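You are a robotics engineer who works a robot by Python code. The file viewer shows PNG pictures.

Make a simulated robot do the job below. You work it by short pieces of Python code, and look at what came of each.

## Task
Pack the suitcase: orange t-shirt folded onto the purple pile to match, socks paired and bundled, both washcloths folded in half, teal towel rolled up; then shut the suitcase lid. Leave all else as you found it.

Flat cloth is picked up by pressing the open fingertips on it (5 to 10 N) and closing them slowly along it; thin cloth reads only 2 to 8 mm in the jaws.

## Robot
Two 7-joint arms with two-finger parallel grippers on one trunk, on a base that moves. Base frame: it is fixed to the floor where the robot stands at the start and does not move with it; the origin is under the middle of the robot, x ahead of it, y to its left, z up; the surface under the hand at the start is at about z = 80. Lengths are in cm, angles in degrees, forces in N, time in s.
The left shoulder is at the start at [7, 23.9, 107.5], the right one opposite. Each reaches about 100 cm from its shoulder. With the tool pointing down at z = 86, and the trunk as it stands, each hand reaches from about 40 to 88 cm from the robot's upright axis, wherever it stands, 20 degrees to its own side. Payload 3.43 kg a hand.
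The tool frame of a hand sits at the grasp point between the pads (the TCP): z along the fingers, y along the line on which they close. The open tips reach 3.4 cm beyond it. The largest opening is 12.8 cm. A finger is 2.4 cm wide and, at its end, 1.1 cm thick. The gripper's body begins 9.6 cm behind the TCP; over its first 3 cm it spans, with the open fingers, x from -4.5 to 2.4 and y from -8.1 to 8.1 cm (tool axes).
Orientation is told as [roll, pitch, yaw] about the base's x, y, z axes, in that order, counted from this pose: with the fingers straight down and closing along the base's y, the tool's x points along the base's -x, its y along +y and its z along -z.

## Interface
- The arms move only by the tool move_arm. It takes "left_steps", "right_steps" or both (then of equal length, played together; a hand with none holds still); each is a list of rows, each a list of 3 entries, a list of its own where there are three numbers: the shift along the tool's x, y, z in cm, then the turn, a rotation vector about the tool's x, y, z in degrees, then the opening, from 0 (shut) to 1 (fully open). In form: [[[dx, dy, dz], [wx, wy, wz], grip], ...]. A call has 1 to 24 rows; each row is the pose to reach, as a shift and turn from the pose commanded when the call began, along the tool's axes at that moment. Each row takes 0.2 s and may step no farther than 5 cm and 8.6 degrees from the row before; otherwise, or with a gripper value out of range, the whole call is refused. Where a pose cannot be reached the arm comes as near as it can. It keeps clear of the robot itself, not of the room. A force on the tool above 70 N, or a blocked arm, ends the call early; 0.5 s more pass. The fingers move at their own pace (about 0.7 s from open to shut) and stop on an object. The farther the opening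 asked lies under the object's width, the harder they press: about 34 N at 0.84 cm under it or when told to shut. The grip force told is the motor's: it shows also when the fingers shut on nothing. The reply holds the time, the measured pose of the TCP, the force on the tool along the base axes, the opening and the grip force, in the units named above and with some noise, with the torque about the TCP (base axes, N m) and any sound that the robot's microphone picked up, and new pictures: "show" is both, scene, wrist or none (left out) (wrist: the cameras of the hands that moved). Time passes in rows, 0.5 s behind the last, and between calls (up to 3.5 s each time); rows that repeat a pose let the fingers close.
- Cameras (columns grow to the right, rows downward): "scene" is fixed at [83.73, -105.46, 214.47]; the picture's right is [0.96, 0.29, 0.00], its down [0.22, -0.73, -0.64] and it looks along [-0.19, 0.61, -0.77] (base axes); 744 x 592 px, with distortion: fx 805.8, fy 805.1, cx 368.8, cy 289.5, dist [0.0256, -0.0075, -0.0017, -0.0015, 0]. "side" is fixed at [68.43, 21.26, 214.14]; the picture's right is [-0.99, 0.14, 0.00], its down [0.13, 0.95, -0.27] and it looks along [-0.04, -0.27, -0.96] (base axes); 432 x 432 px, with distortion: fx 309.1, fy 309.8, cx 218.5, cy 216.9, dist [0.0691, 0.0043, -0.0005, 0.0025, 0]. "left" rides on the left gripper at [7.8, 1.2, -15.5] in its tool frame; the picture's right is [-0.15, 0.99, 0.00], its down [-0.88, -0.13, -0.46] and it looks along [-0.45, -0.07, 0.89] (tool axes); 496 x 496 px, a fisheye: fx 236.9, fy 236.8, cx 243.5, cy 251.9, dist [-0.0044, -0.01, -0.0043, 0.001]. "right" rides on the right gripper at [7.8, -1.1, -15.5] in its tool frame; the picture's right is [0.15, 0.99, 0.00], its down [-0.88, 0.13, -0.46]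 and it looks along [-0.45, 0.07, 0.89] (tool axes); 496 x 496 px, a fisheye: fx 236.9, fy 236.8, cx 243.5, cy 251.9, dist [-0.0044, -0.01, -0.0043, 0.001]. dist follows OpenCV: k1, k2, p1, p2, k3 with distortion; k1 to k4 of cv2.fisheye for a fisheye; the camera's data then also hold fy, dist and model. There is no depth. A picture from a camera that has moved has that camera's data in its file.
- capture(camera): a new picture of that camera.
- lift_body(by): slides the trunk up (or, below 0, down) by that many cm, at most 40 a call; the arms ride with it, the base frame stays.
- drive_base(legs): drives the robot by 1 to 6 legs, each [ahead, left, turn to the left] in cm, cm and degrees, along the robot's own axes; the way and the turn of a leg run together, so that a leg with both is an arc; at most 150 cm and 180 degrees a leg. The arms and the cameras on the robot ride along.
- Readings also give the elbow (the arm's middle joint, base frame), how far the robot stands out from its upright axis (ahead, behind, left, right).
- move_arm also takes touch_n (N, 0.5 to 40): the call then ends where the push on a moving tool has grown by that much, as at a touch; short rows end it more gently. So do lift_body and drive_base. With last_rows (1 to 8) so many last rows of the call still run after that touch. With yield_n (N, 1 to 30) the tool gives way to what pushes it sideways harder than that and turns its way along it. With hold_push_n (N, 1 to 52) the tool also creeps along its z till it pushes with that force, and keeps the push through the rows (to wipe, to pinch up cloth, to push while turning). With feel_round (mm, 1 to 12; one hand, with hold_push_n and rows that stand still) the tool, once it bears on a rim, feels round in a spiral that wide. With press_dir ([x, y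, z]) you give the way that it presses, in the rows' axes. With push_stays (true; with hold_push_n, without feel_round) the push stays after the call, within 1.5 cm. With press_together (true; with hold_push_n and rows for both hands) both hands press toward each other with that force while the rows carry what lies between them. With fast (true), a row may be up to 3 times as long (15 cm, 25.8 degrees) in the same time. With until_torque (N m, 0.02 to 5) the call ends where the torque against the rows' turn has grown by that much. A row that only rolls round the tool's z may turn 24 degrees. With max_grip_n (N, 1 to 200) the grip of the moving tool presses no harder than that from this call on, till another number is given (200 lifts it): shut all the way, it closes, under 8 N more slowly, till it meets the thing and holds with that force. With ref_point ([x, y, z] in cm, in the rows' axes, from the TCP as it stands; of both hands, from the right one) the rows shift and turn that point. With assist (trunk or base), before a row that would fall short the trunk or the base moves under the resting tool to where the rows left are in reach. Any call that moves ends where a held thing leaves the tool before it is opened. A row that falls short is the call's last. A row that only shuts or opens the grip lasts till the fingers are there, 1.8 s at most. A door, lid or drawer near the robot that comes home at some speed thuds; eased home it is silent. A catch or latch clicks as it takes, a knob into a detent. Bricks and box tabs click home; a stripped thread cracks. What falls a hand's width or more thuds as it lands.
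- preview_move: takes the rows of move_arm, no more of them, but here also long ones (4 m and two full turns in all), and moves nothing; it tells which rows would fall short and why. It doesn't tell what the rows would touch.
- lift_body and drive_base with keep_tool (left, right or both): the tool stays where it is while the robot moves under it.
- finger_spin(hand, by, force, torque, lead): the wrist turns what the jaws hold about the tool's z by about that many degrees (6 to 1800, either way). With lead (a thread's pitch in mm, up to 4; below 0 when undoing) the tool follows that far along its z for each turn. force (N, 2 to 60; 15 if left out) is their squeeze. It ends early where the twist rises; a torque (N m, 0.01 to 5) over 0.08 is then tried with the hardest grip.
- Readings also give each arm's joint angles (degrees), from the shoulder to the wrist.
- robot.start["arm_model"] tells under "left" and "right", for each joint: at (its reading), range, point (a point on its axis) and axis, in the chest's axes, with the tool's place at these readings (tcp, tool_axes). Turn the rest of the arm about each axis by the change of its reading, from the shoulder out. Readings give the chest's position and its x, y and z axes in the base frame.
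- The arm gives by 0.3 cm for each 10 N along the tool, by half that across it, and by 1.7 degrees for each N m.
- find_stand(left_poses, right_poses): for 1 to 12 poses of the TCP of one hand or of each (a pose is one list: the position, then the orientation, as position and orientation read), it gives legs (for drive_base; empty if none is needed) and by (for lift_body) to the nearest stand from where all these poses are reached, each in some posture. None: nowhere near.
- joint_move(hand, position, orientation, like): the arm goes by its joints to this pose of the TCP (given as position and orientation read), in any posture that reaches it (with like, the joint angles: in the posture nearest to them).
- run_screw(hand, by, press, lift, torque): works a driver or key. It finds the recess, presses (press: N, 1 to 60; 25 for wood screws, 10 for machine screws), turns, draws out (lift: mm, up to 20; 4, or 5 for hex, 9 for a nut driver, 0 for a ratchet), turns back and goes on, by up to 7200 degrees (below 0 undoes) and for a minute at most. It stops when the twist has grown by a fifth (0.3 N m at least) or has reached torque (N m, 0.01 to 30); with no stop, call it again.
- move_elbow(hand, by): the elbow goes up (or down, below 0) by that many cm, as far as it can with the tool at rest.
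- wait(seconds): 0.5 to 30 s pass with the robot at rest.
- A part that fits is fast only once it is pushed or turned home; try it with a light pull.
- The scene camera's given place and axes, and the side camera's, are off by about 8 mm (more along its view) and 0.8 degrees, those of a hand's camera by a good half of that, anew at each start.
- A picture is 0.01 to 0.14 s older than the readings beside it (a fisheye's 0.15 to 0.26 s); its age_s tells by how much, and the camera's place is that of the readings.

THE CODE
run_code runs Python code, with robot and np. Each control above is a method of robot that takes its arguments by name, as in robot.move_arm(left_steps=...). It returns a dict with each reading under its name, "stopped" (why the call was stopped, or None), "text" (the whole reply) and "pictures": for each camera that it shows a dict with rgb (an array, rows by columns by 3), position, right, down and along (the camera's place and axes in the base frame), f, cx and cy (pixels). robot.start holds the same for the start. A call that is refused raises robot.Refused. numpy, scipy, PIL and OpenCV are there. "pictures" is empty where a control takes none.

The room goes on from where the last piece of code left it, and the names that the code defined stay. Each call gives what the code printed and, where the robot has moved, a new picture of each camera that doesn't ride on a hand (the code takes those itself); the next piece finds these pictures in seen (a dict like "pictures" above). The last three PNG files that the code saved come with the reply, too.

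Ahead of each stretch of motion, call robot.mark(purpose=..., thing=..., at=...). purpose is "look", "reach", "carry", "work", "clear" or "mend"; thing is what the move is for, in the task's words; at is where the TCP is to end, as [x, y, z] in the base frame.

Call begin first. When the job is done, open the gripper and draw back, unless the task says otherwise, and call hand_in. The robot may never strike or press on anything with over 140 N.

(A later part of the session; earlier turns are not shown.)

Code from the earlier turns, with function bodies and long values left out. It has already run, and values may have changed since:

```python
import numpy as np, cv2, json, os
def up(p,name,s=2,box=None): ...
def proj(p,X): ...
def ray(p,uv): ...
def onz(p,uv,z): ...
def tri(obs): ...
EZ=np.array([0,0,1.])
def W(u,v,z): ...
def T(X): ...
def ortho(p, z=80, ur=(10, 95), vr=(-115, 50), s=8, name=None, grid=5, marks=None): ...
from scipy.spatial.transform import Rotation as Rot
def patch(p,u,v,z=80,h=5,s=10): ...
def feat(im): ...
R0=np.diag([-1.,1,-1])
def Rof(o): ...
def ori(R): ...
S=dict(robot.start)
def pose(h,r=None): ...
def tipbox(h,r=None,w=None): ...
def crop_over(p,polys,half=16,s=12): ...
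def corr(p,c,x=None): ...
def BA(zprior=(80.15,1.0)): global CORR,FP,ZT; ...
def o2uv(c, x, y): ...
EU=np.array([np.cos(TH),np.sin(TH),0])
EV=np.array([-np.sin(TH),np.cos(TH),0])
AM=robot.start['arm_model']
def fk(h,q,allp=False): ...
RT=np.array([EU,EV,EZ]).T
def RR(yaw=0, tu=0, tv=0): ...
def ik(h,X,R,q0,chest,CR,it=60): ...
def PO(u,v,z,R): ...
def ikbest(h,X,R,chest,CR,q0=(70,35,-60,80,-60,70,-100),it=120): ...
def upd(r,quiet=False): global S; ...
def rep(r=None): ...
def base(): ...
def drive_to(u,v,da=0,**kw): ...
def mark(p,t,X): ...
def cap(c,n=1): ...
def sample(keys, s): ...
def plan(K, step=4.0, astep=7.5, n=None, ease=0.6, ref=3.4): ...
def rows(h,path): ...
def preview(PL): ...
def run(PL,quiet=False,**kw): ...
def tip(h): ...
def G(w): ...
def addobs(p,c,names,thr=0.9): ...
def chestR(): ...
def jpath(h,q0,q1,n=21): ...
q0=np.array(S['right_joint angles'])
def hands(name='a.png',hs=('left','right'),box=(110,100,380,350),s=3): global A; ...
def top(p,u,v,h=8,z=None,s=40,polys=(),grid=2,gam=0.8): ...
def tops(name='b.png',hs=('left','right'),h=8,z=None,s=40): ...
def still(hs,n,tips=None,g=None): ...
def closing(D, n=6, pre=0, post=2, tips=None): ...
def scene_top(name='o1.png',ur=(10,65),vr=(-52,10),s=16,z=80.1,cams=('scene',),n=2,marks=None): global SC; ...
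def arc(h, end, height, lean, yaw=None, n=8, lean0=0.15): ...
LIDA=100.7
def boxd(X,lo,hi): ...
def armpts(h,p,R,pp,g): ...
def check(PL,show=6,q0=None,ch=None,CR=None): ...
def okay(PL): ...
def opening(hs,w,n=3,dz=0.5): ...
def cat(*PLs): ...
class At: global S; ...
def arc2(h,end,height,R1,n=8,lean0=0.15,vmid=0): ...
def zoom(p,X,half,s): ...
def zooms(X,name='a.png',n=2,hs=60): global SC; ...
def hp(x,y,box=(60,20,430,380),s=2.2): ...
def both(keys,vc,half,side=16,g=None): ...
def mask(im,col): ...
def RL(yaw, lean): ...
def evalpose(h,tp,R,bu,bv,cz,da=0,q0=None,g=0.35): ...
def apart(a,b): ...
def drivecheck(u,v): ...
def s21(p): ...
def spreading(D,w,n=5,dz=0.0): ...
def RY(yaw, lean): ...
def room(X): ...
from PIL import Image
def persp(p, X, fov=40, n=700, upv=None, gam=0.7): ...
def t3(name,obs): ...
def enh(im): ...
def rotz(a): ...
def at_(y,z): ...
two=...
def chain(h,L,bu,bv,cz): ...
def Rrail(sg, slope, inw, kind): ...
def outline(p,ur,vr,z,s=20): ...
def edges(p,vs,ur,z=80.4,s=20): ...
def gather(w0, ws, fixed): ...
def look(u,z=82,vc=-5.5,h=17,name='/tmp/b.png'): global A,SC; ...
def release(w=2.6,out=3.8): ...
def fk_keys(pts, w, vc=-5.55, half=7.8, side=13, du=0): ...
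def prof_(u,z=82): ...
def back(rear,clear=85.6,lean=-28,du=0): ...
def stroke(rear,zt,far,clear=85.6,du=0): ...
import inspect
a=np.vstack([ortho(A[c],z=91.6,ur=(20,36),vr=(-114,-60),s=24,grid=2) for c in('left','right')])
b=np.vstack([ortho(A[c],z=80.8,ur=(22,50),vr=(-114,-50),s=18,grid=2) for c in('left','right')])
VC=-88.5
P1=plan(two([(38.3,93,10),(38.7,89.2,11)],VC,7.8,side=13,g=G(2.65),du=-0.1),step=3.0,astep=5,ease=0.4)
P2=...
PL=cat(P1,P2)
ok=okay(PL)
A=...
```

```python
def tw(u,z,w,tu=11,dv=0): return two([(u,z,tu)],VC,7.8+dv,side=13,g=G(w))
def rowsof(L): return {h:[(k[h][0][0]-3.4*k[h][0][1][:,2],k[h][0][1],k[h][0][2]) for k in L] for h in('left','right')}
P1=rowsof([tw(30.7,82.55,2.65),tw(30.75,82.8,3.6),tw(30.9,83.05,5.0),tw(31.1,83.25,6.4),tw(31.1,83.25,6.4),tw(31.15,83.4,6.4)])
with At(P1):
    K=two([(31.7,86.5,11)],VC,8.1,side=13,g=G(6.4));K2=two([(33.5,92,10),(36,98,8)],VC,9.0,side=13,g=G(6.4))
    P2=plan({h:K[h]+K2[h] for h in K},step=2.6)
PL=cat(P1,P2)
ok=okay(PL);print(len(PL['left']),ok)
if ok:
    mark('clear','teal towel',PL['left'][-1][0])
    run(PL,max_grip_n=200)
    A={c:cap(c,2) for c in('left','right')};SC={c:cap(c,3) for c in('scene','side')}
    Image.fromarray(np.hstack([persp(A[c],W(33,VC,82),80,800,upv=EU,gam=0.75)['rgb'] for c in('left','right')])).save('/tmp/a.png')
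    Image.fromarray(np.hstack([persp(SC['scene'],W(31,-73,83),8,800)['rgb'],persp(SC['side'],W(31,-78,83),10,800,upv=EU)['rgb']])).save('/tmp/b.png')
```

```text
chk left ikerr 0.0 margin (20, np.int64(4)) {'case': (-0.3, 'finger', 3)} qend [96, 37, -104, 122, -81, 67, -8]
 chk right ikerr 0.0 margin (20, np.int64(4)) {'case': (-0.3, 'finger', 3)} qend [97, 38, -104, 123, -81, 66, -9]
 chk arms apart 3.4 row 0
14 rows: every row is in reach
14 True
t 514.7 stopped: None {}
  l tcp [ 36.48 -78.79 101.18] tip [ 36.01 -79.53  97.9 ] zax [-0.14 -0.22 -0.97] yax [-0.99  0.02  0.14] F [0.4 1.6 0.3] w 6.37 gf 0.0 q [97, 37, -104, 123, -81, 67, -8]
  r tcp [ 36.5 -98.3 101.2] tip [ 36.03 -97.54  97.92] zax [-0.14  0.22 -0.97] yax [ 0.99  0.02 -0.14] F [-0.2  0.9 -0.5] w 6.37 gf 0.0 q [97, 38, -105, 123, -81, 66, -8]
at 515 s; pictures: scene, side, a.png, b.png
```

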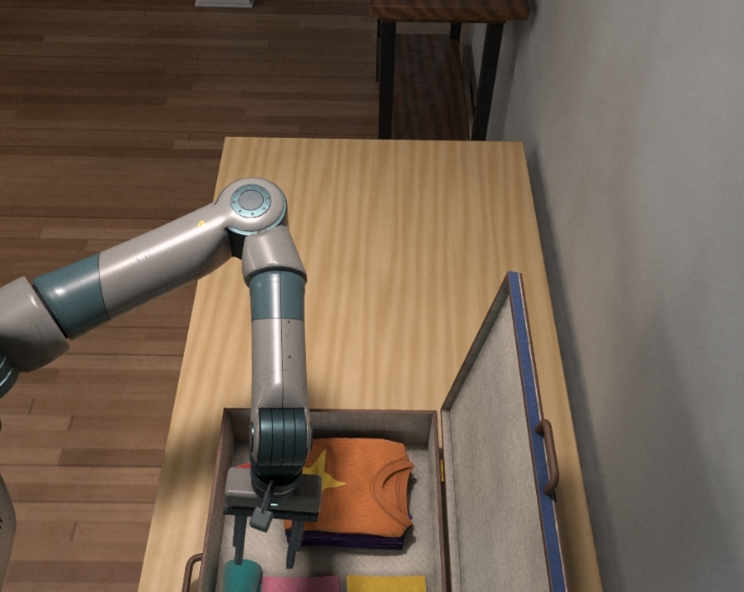

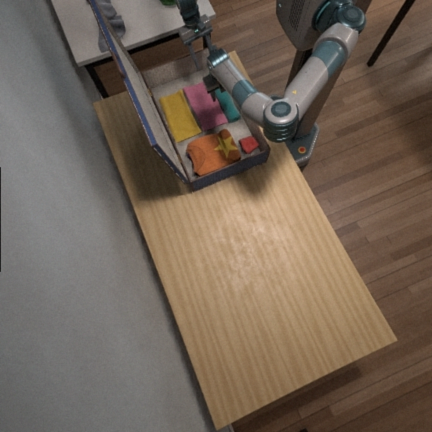

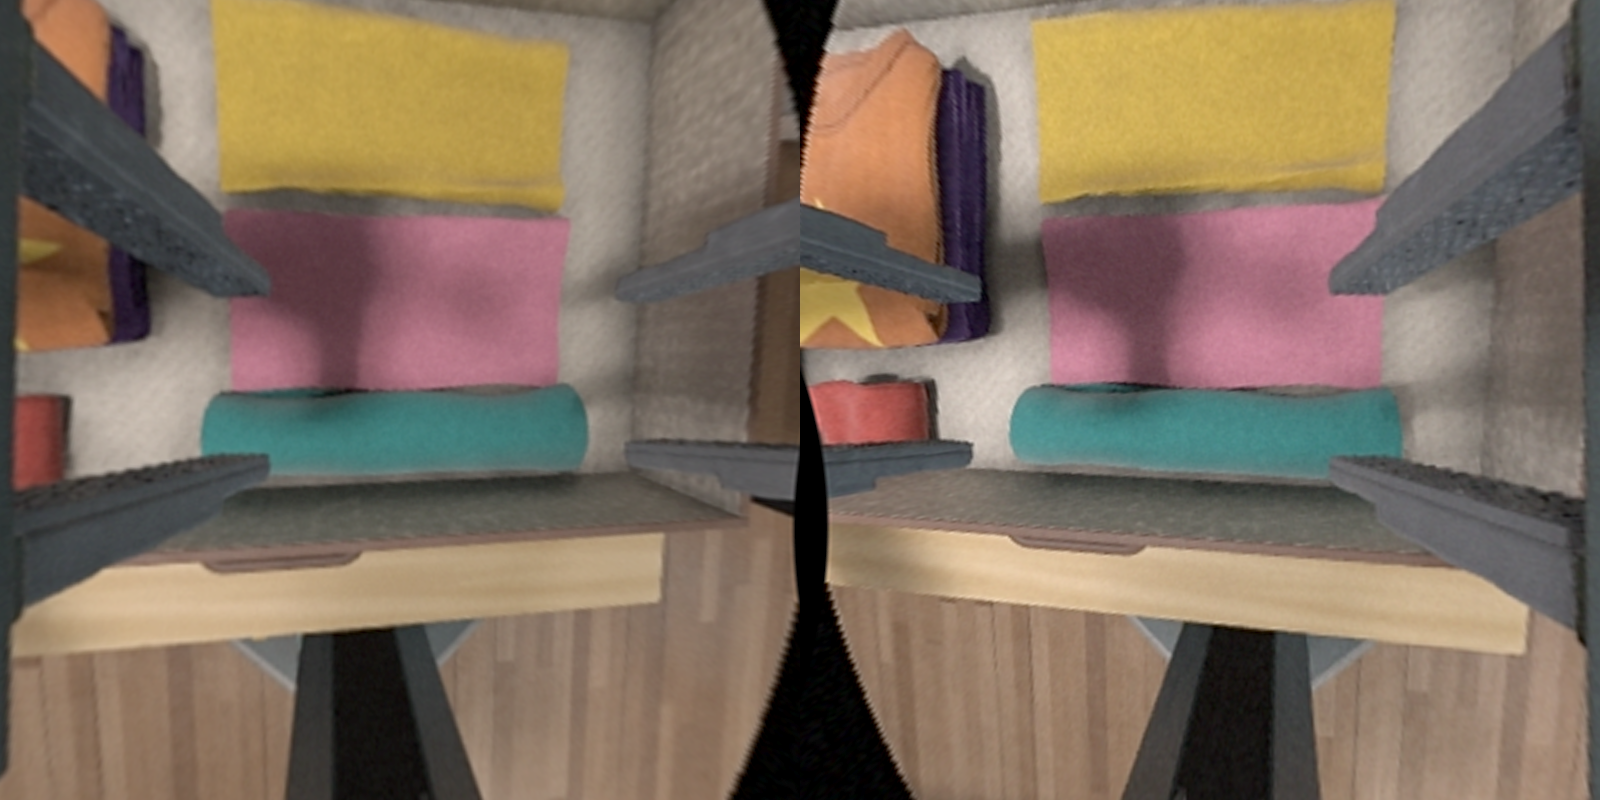

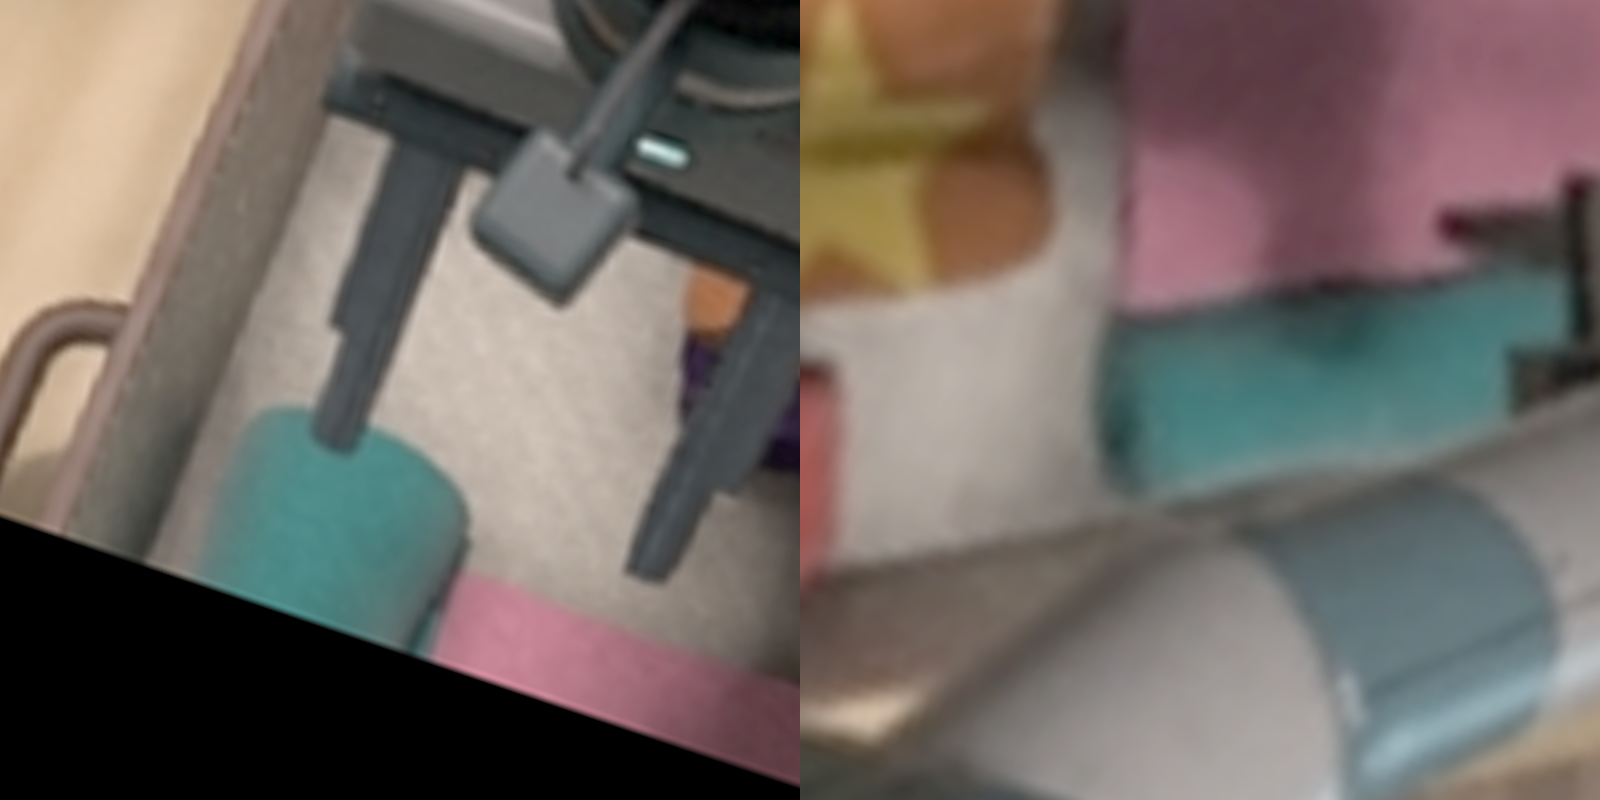

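```python
SC={c:cap(c,4) for c in('scene','side')}
V1=persp(SC['scene'],W(72.5,-80,132),16,800,upv=EU);V2=persp(SC['side'],W(72.5,-80,132),16,800,upv=EU)
Image.fromarray(np.hstack([V1['rgb'],V2['rgb']])).save('/tmp/b.png')
Image.fromarray(np.hstack([A[c]['rgb'] for c in('left','right')])).resize((1686,843),Image.BICUBIC).save('/tmp/a.png')
Image.fromarray((255*(ortho(A['right'],z=81.6,ur=(24,65),vr=(-110,-50),s=22,grid=5)/255.)**0.8).astype(np.uint8)).save('/tmp/c.png')
```

```text
at 515 s; pictures: b.png, a.png, c.png
```

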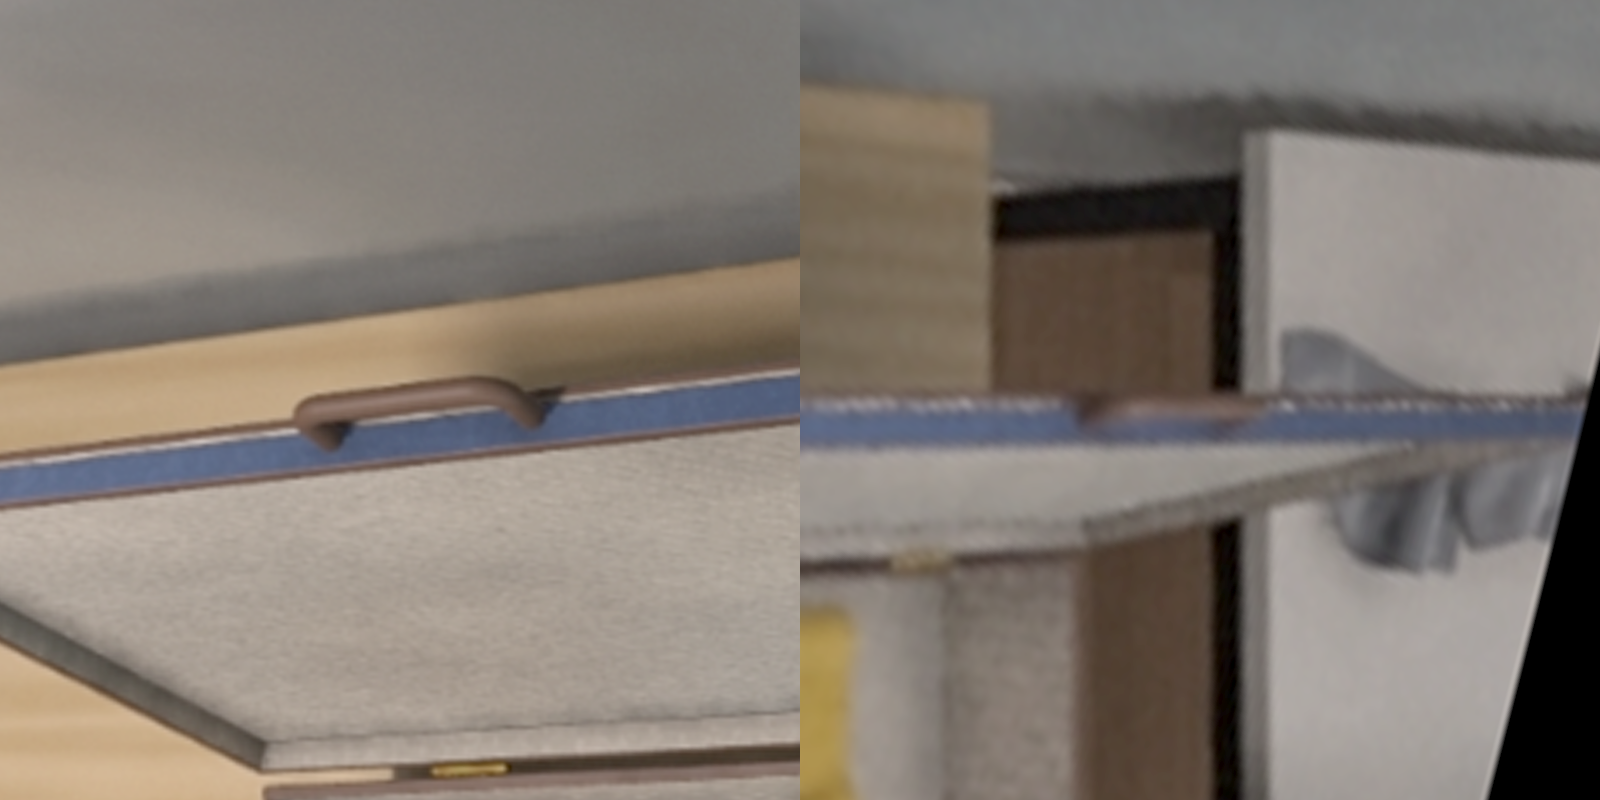

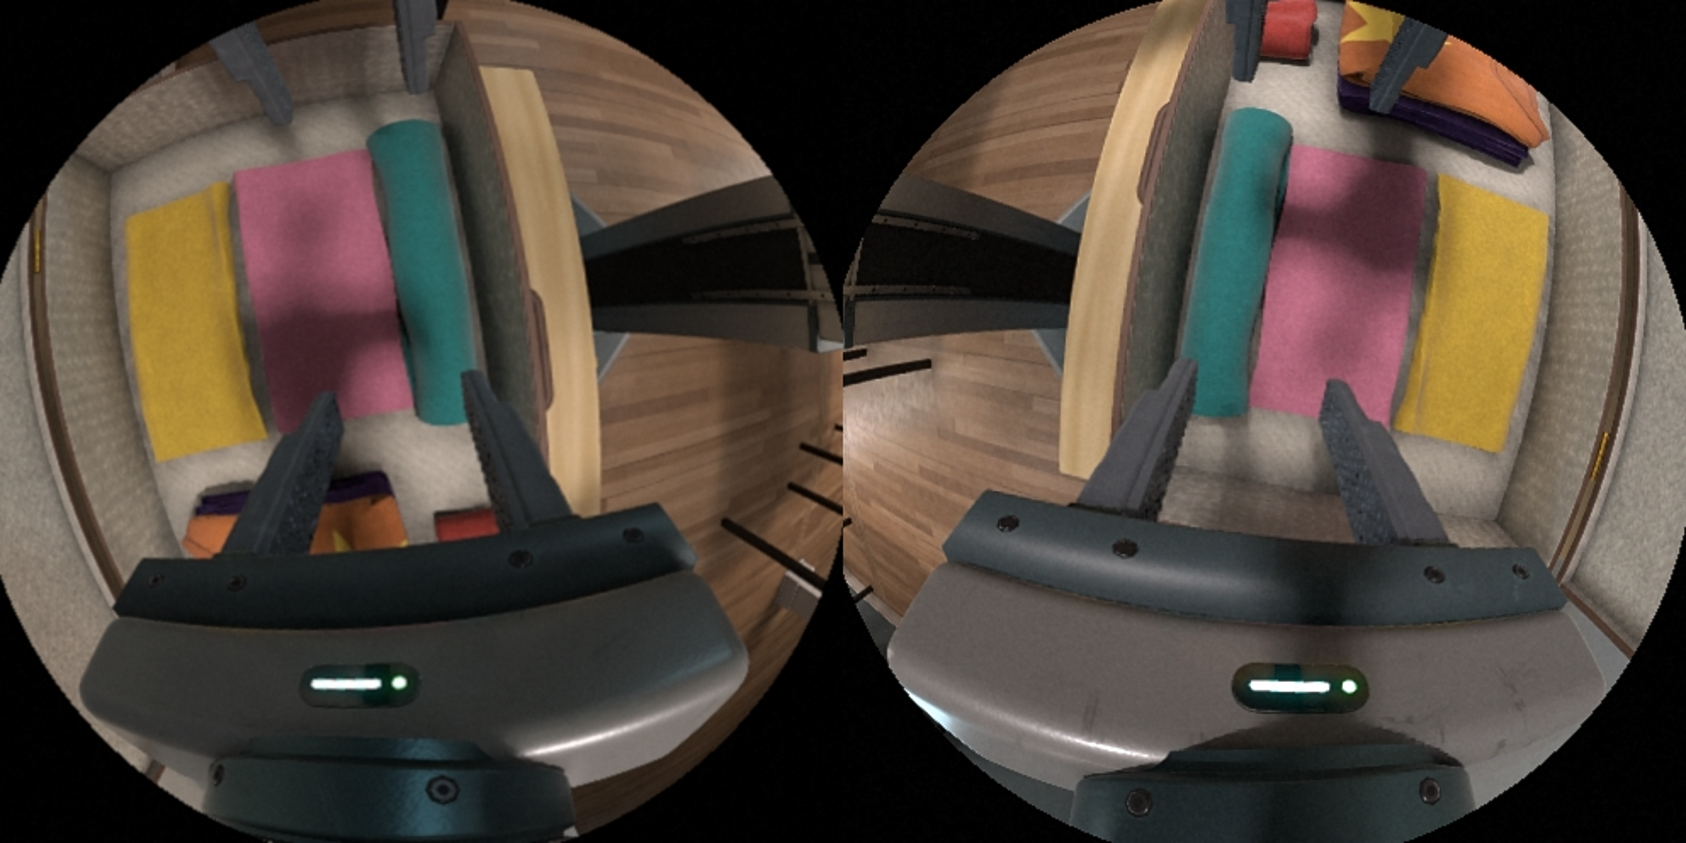

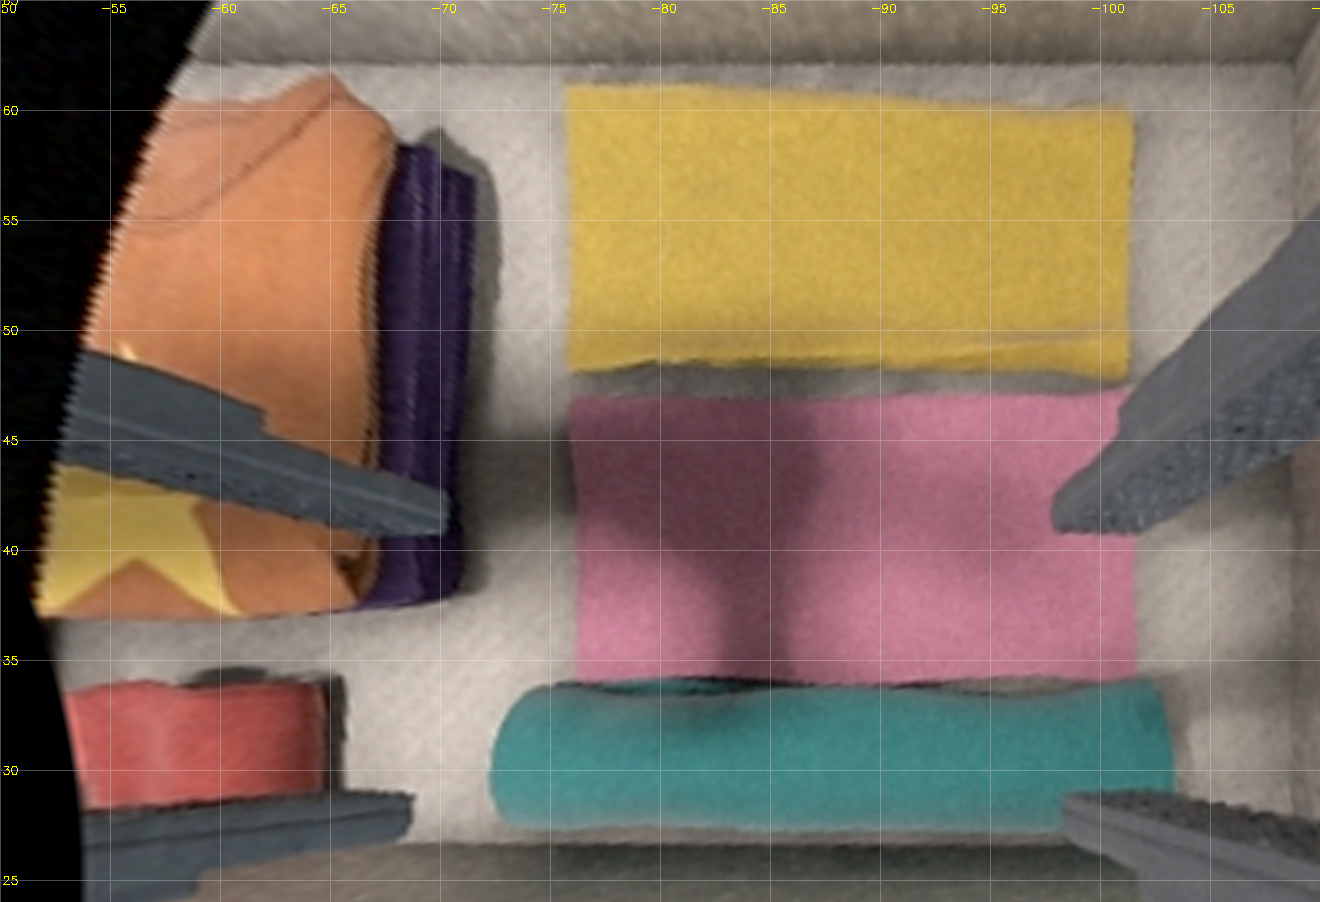

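```python
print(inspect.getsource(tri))
t3('bar mid',[(V1,(398,398)),(V2,(372,408))])
t3('left foot',[(V1,(327,440)),(V2,(287,415))])
t3('right foot',[(V1,(532,416)),(V2,(430,418))])
# intersect the scene rays with the lid's middle plane
a=np.radians(LIDA);e1=np.array([-np.cos(a),0,np.sin(a)]);e2=np.array([np.sin(a),0,np.cos(a)]);H0=np.array([63.8,0,92.2])
def ray(V,px):
    d=V['along']+(px[0]-V['cx'])/V['f']*V['right']+(px[1]-V['cy'])/V['f']*V['down'];return T(V['position']),RT.T@d/np.linalg.norm(d)
for nm,px in(('bar mid',(398,398)),('bar top edge',(398,385)),('bar low edge',(400,411)),('lfoot',(327,440)),('rfoot',(532,416)),('edge in',(430,461)),('edge out',(570,390))):
    o,d=ray(V1,px)
    out=[]
    for s in(37.8,40.5,41.3,42):
        t=(s-(o-H0)@e1)/(d@e1);X=o+t*d;out.append((s,round(X[1],1),round((X-H0)@e2,2)))
    print(nm,out)
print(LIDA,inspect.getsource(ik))
```

```text
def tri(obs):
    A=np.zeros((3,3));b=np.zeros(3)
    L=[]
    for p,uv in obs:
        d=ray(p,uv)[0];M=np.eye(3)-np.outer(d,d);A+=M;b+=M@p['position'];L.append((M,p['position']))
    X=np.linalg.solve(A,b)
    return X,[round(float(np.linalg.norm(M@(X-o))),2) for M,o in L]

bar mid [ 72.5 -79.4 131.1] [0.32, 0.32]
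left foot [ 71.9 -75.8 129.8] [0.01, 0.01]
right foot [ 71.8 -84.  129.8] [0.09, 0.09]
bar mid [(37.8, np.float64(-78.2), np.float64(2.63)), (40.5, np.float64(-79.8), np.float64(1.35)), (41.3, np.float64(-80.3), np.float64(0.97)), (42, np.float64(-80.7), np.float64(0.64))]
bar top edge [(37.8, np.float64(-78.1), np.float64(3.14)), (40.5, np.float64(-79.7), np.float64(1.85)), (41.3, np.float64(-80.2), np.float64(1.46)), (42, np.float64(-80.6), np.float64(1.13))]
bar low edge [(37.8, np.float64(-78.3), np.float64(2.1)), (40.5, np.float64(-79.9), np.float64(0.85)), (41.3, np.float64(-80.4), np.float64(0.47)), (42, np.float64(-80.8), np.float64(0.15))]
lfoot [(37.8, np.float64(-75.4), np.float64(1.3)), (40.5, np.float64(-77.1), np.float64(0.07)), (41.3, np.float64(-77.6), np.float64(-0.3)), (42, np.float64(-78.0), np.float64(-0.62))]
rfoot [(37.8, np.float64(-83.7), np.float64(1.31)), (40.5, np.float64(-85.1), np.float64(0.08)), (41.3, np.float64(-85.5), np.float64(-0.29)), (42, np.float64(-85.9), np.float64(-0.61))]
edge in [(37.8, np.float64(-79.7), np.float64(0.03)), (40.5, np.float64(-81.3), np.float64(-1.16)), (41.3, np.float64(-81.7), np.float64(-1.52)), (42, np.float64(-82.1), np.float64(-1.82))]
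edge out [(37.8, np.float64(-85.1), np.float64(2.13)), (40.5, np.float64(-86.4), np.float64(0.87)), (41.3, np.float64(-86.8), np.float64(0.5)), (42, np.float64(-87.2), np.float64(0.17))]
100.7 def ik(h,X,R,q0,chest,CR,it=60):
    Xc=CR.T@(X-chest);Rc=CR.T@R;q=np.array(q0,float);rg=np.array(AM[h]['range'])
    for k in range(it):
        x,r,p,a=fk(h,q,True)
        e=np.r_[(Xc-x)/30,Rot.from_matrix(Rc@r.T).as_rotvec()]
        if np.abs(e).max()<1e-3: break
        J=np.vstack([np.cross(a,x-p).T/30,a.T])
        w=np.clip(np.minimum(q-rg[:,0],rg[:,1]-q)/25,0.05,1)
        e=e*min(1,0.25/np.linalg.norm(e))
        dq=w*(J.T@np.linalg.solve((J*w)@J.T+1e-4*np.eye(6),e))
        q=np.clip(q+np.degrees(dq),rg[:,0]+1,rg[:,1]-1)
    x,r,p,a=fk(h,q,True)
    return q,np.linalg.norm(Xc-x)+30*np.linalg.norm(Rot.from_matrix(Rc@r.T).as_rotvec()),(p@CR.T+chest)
at 515 s; pictures: none, as the robot has not moved
```

```python
vray=ray
def ray(p,uv):
    uv=np.array(uv,float).reshape(-1,1,2);Km=np.array([[p['f'],0,p['cx']],[0,p.get('fy',p['f']),p['cy']],[0,0,1.]]);D=np.array(p.get('dist',[0]*5),float)
    xy=(cv2.fisheye.undistortPoints(uv,Km,D[:4]) if 'fish' in str(p.get('model','')) else cv2.undistortPoints(uv,Km,D)).reshape(-1,2)
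    d=np.array(p['along'])+xy[:,:1]*np.array(p['right'])+xy[:,1:]*np.array(p['down'])
    return d/np.linalg.norm(d,axis=1,keepdims=True)
X=W(40,-90,82);print(A['left'].get('model'),np.linalg.norm(np.cross(ray(A['left'],proj(A['left'],X))[0],X-A['left']['position'])))
HS,HN,HV=40.5,1.3,-79.6
def bar(a,H0=H0):
    a=np.radians(a);return H0+HS*np.array([-np.cos(a),0,np.sin(a)])+HN*np.array([np.sin(a),0,np.cos(a)])+[0,HV,0]
def RB(yaw,phi,beta):
    # closing line in the u-z plane; phi: body toward +u; beta: body toward +v (about the closing line)
    return RT@Rot.from_euler('y',phi,degrees=True).as_matrix()@Rot.from_euler('x',-beta,degrees=True).as_matrix()@Rot.from_euler('z',yaw,degrees=True).as_matrix()@R0
import itertools
ch=np.array(S['chest position']);CR=chestR();res=[]
for h,yaw,sg in(('left',90,1),('right',-90,-1)):
  for dz,p0,p1,be in itertools.product((0,10),(-20,-30,-40,-50),(0,-12,-25),(0,15,30,45)):
    q=np.array(S[h+'_joint angles'],float);rg=np.array(AM[h]['range']);mm=(99,0);em=0;j4=[]
    for i,a in enumerate(np.linspace(100.7,0,9)):
        R=RB(yaw,p0+(p1-p0)*(1-a/100.7),sg*be);p=W(*bar(a))-2.4*R[:,2]
        q,e,pp=ik(h,p,R,q,ch+[0,0,dz],CR,80 if i==0 else 25);em=max(em,e);j4.append(q[3])
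        mg=np.minimum(q-rg[:,0],rg[:,1]-q);mm=min(mm,(round(mg.min()),int(mg.argmin()+1)))
        if i==0:q0=q.copy()
        if em>0.5:break
    if em<0.5: res.append((mm,h,dz,p0,p1,be,q0.round().astype(int).tolist(),q.round().astype(int).tolist()))
res.sort(key=lambda r:-r[0][0])
for dz in(0,10):
    for r in [r for r in res if r[2]==dz][:12]: print(r)
```

```text
fisheye 3.056341350939837e-14
((17, 4), 'right', 0, -40, 0, 0, [117, -4, -101, 55, -95, 75, -30], [99, -5, -112, 124, -95, 66, 38])
((17, 4), 'right', 0, -50, 0, 0, [118, 0, -103, 68, -106, 70, -17], [98, -4, -110, 124, -95, 68, 38])
((12, 2), 'right', 0, -30, 0, 0, [116, -11, -99, 34, -85, 82, -45], [101, -5, -113, 124, -94, 64, 38])
((12, 2), 'right', 0, -40, -12, 0, [117, -4, -101, 55, -95, 75, -30], [103, -11, -115, 129, -105, 70, 53])
((12, 2), 'right', 0, -50, -12, 0, [118, 0, -103, 68, -106, 70, -17], [101, -11, -113, 129, -106, 73, 53])
((11, 2), 'right', 0, -30, -12, 0, [116, -11, -99, 34, -85, 82, -45], [105, -12, -116, 129, -105, 68, 54])
((10, 4), 'right', 0, -20, 0, 15, [113, -12, -92, 19, -74, 84, -60], [98, 4, -114, 133, -112, 56, 45])
((9, 4), 'right', 0, -30, 0, 15, [114, 0, -93, 49, -83, 73, -43], [96, 5, -113, 133, -112, 58, 44])
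((8, 4), 'right', 0, -40, 0, 15, [114, 6, -95, 64, -94, 65, -32], [95, 5, -111, 133, -112, 60, 43])
((8, 4), 'right', 0, -50, 0, 15, [114, 9, -97, 75, -107, 59, -21], [93, 6, -110, 133, -112, 62, 42])
((4, 4), 'right', 0, -20, -12, 15, [113, -12, -92, 19, -74, 84, -60], [101, -3, -118, 138, -126, 65, 60])
((4, 4), 'right', 0, -30, -12, 15, [114, 0, -93, 49, -83, 73, -43], [99, -2, -116, 138, -125, 67, 58])
((18, 2), 'right', 10, -40, 0, 0, [111, -1, -104, 65, -102, 70, -20], [87, -5, -119, 119, -107, 67, 38])
((17, 2), 'right', 10, -30, 0, 0, [110, -5, -102, 50, -91, 75, -33], [89, -6, -120, 119, -107, 64, 39])
((17, 4), 'right', 10, -50, 0, 0, [112, 1, -107, 75, -115, 68, -7], [86, -5, -118, 119, -108, 69, 38])
((12, 4), 'right', 10, -20, 0, 15, [107, -2, -94, 44, -79, 74, -47], [85, 4, -121, 126, -125, 58, 43])
((12, 2), 'right', 10, -50, -12, 0, [112, 1, -107, 75, -115, 68, -7], [87, -11, -122, 123, -119, 75, 52])
((11, 4), 'right', 10, -30, 0, 15, [107, 4, -96, 61, -89, 65, -35], [83, 5, -119, 126, -125, 59, 42])
((11, 2), 'right', 10, -40, -12, 0, [111, -1, -104, 65, -102, 70, -20], [89, -12, -123, 123, -119, 73, 54])
((10, 2), 'right', 10, -30, -12, 0, [110, -5, -102, 50, -91, 75, -33], [91, -13, -125, 123, -118, 71, 55])
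((10, 4), 'right', 10, -40, 0, 15, [108, 8, -99, 73, -102, 59, -23], [82, 6, -118, 126, -125, 61, 40])
((8, 2), 'right', 10, -20, 0, 0, [108, -15, -100, 25, -82, 84, -50], [91, -7, -122, 119, -106, 62, 40])
((8, 2), 'right', 10, -20, -12, 0, [108, -15, -100, 25, -82, 84, -50], [93, -14, -126, 123, -118, 69, 56])
((8, 4), 'right', 10, -50, 0, 15, [108, 10, -101, 82, -118, 56, -11], [80, 6, -116, 126, -125, 63, 39])
at 515 s; pictures: none, as the robot has not moved
```

```python
A={c:cap(c,3) for c in('left','right')}
VL=persp(A['left'],W(63.5,-99,92),30,520,upv=EZ);VR=persp(A['right'],W(63.5,-99,92),30,520,upv=EZ);VS=persp(SC['side'],W(63.5,-99,92),6,520,upv=EU)
VS2=persp(SC['scene'],W(63.5,-58,92),8,520,upv=EU);VL2=persp(A['left'],W(63.5,-70,92),40,520,upv=EZ);VS3=persp(SC['side'],W(63.5,-58,92),8,520,upv=EU)
def draw(V,lines):
    im=V['rgb'].copy()
    for (u,z),c in lines:
        for v in np.arange(-110,-49,2.):
            x,y=proj(V,W(u,v,z));cv2.circle(im,(int(round(x)),int(round(y))),1,c,-1)
    return im
Ls=[((63.8,92.2),(255,0,0)),((62.3,91.6),(0,255,0))]
Image.fromarray(np.vstack([np.hstack([draw(V,Ls) for V in(VL,VR,VS)]),np.hstack([draw(V,Ls) for V in(VS2,VL2,VS3)])])).save('/tmp/a.png')
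```

```text
at 515 s; pictures: a.png
```

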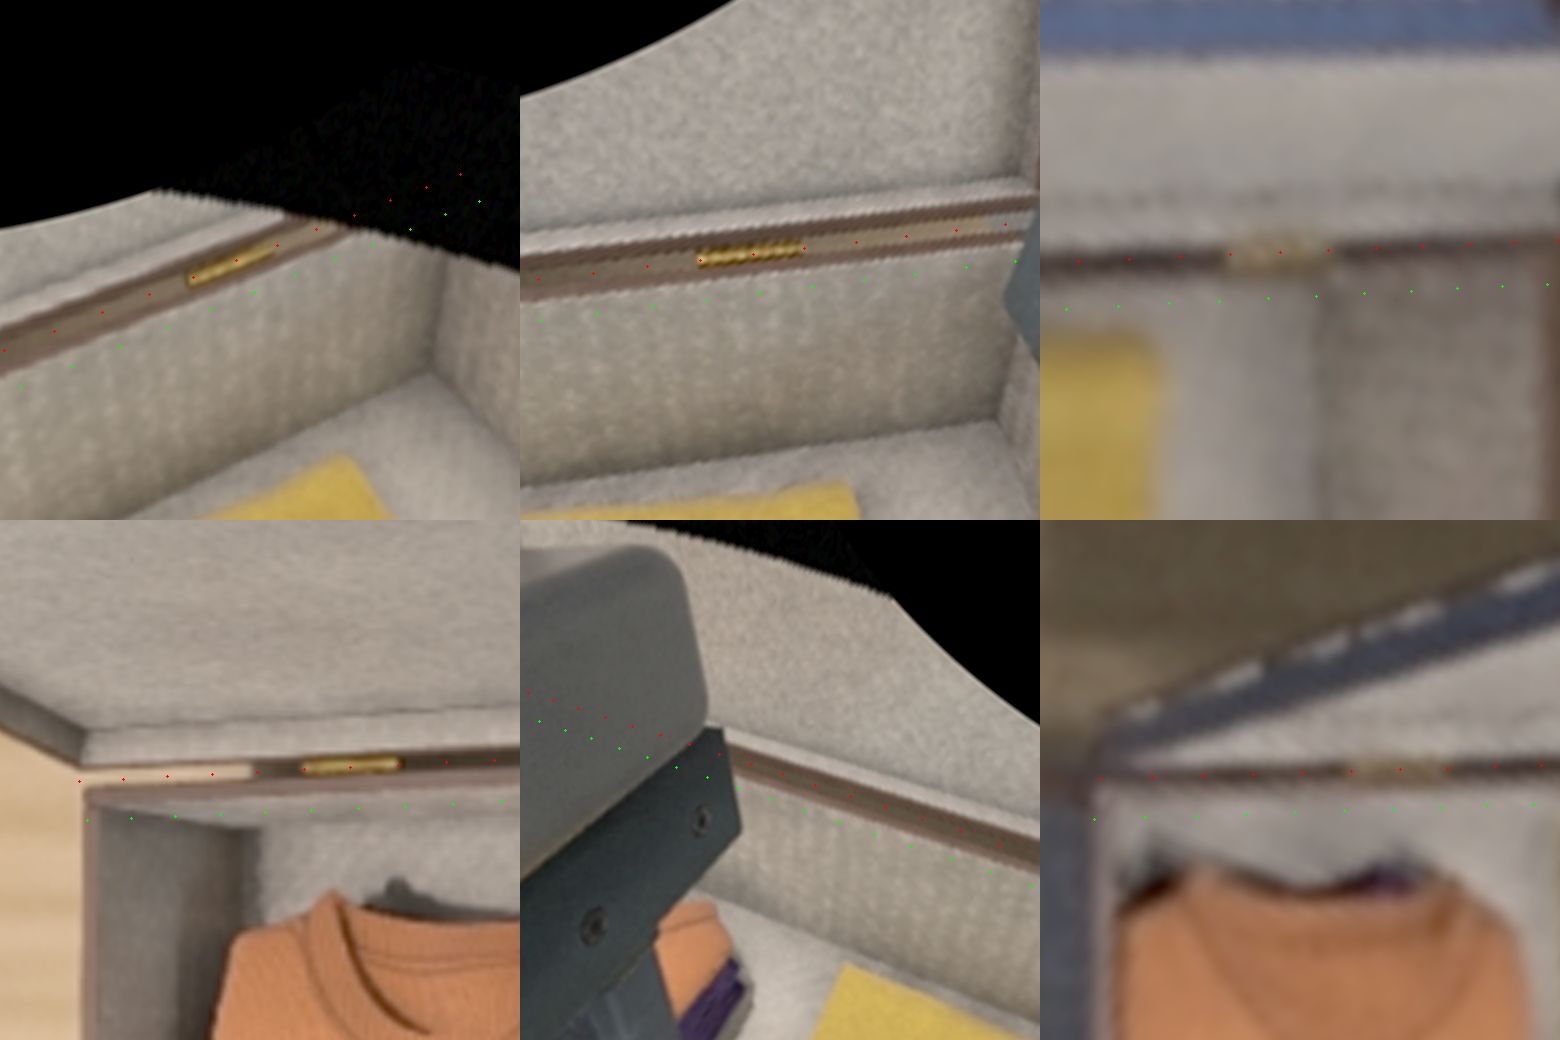

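```python
PH0=-36
Rg=RB(-90,PH0,0);Bp=W(*bar(100.7))
K={'right':[(W(43,-95,113),RB(-90,-8,-9),G(5.5)),(W(57,-85,131),RB(-90,-26,-3),G(4.2)),(Bp-5.0*Rg[:,2],Rg,G(3.6))],
   'left':[(W(33,-62,102),RR(90,5,11),G(6.4)),(W(30,-45,103),RR(90,2,8),G(6.4)),(W(28,-32,103),RR(90,0,6),G(6.4))]}
PL=plan(K,step=4.3,astep=6)
ok=okay(PL);print(len(PL['left']),ok)
# whole arc, previewed from here
arc=[(W(*bar(a))-2.5*RB(-90,PH0*a/100.7,0)[:,2],RB(-90,PH0*a/100.7,0),0.0) for a in np.linspace(100.7,0,12)]
print(preview({'right':PL['right'][2::3]+arc})['text'])
```

```text
chk right ikerr 0.0 margin (18, np.int64(2)) {} qend [122, -5, -98, 52, -88, 81, -33]
 chk left ikerr 0.0 margin (13, np.int64(4)) {} qend [110, 98, -104, 116, -84, 95, -71]
 chk arms apart 7.2 row 0
15 rows: every row is in reach
15 True
17 rows: right hand would fall short: row 12, 13, 14, 15, 16, 17 (row 12: the arm would meet the other arm; short by 0.4 cm and 0.0 degrees; another posture of the arm reaches the last pose; with assist the robot looks for a place from which the rows are in reach)
right hand would fall short: row 12, 13, 14, 15, 16, 17 (row 12: the arm would meet the other arm; short by 0.4 cm and 0.0 degrees; another posture of the arm reaches the last pose; with assist the robot looks for a place from which the rows are in reach)
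at 515 s; pictures: scene, side
```

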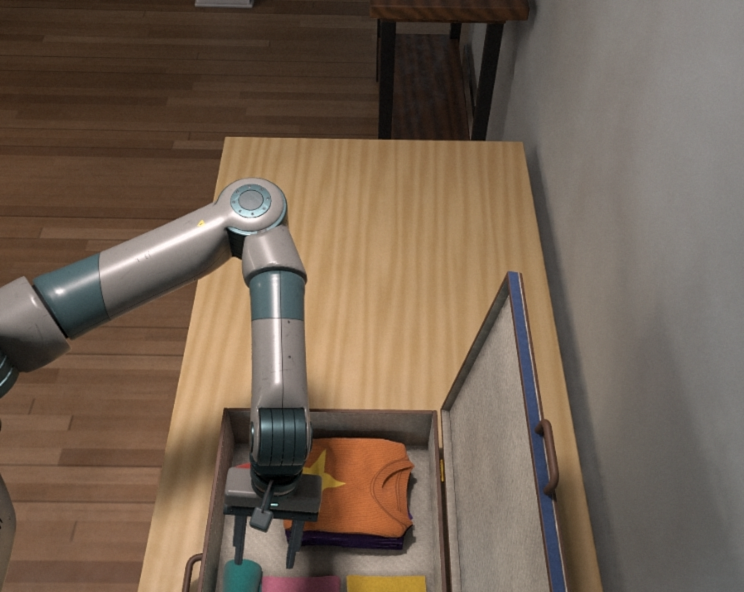

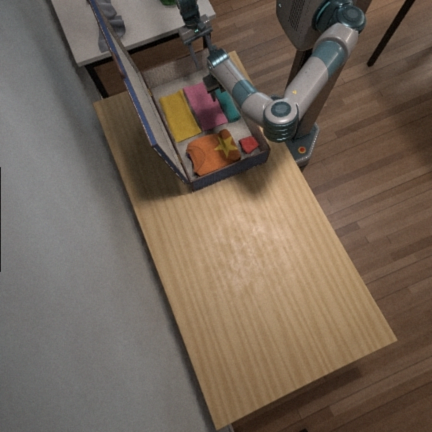

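```python
K['left']=[(W(37,-62,101),RR(90,5,11),G(6.4)),(W(36,-45,102),RR(90,2,8),G(6.4)),(W(33,-31,102),RR(90,0,6),G(6.4))]
PL=plan(K,step=4.3,astep=6)
ok=okay(PL);print(len(PL['left']),ok)
if ok:
    mark('reach','suitcase lid',PL['right'][-1][0])
    run(PL)
    A={'right':cap('right',3)};SC={c:cap(c,3) for c in('scene','side')}
    VA=persp(A['right'],Bp,50,800,upv=EZ);VB=persp(SC['scene'],Bp,14,800,upv=EU)
    def dr(V):
        im=V['rgb'].copy()
        for v in np.arange(-4,4.1,1):
            x,y=proj(V,Bp+v*EV);cv2.circle(im,(int(round(x)),int(round(y))),2,(255,0,0),-1)
        for v in np.arange(-14,14.1,2):
            x,y=proj(V,W(*(H0+37.8*e1+[0,HV+v,0])));cv2.circle(im,(int(round(x)),int(round(y))),2,(0,255,0),-1)
        p,R=pose('right')
        for sy in(-1,1):
            for sx in(-1,1):
                x,y=proj(V,p+R@[sx*1.2,sy*S['right_grip_width']/2,3.4]);cv2.circle(im,(int(round(x)),int(round(y))),2,(255,255,0),-1)
        return im
    Image.fromarray(np.hstack([dr(VA),dr(VB)])).save('/tmp/a.png')
```

```text
chk right ikerr 0.0 margin (18, np.int64(2)) {} qend [122, -5, -98, 52, -88, 81, -33]
 chk left ikerr 0.0 margin (20, np.int64(4)) {} qend [108, 91, -105, 108, -84, 91, -73]
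 chk arms apart 7.2 row 0
15 rows: every row is in reach
15 True
t 519.1 stopped: None {}
  l tcp [ 32.91 -30.73 105.53] tip [ 32.9  -31.08 102.15] zax [-0.   -0.1  -0.99] yax [-1. -0.  0.] F [ 0.3  0.  -0.2] w 6.37 gf 0.1 q [105, 92, -101, 109, -84, 91, -72]
  r tcp [ 67.77 -79.74 138.52] tip [ 69.77 -79.74 135.77] zax [ 0.59 -0.   -0.81] yax [ 0.81 -0.    0.59] F [ 1.  -0.6 -0.2] w 3.58 gf 0.1 q [122, -4, -98, 53, -89, 81, -33]
at 519 s; pictures: scene, side, a.png
```

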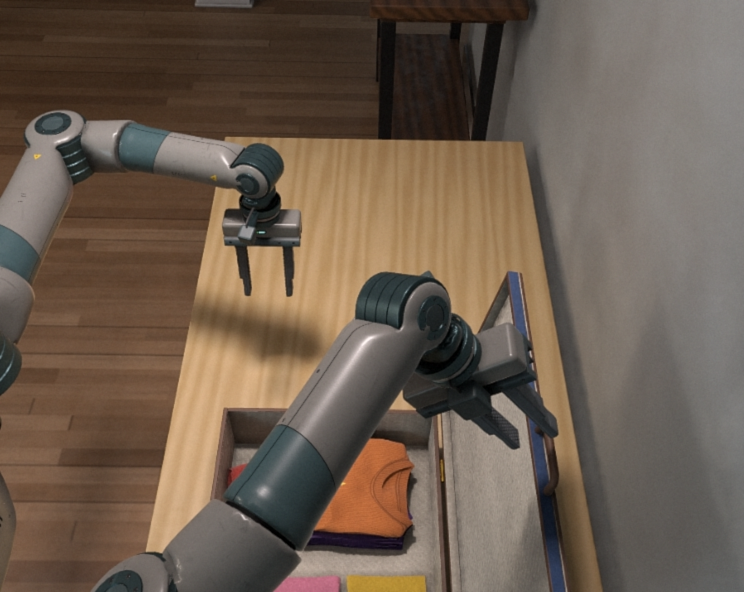

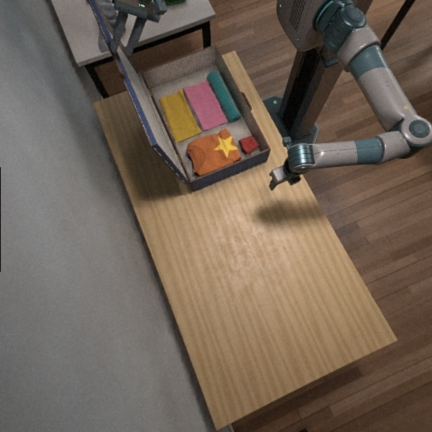

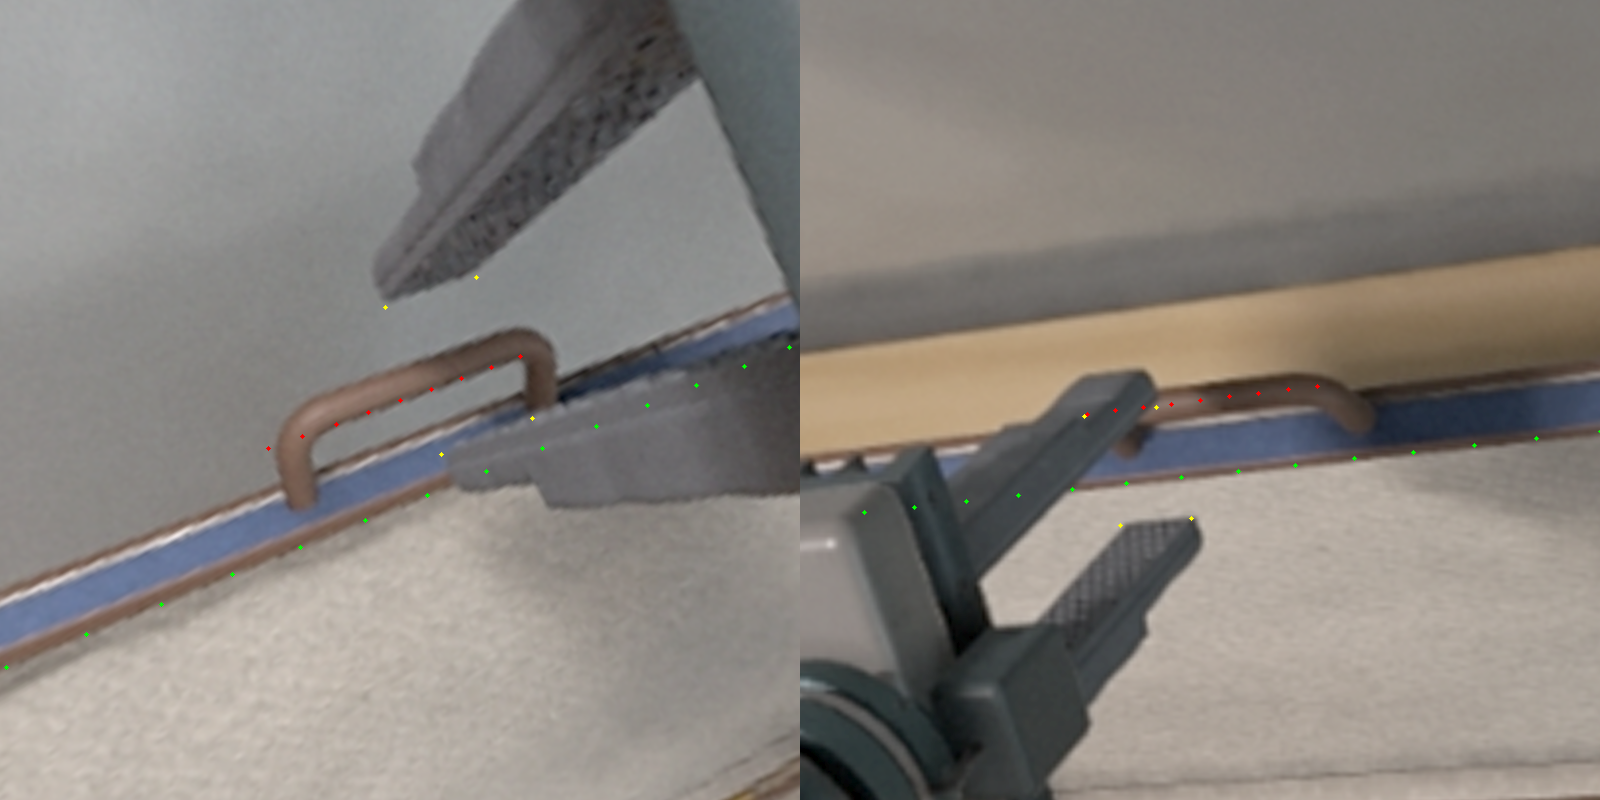

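```python
def uz(obs):
    M=[];b=[]
    for V,px in obs:
        o,d=vray(V,px);n=np.array([-d[2],d[0]]);n/=np.linalg.norm(n);M.append(n);b.append(n@o[[0,2]])
    return np.linalg.solve(M,b)
for nm,o in(('bar',[(VA,(415,376+4)),(VB,(420,396))]),('edge inner',[(VA,(300,538+4)),(VB,(400,473))]),('edge outer',[(VA,(200,514+4)),(VB,(680,383))])):
    x=uz(o);Y=np.array([x[0],0,x[1]])-H0;print(nm,x.round(2),'s,n',round(Y@e1,2),round(Y@e2,2),'r',round(np.linalg.norm(Y),2),'ang',round(np.degrees(np.arctan2(Y[2],-Y[0])),1))
B=uz([(VA,(415,380)),(VB,(420,396))])
for px in((296,470),(540,380)):
    o,d=vray(VA,px);t=(72.3-o[0])/d[0];print((o+t*d).round(2))
arc=[(W(*bar(a))-2.5*RB(-90,PH0*a/100.7,0)[:,2],RB(-90,PH0*a/100.7,0),0.0) for a in np.linspace(100.7,0,14)]
print(preview({'right':arc})['text'])
```

```text
bar [ 72.44 132.56] s,n 41.26 0.99 r 41.27 ang 102.1
edge inner [ 70.85 129.52] s,n 37.98 -0.0 r 37.98 ang 100.7
edge outer [ 72.53 129.98] s,n 38.74 1.57 r 38.77 ang 103.0
[ 72.3  -76.2  130.79]
[ 72.3  -84.29 130.67]
14 rows: every row is in reach
every row is in reach
at 519 s; pictures: scene, side
```

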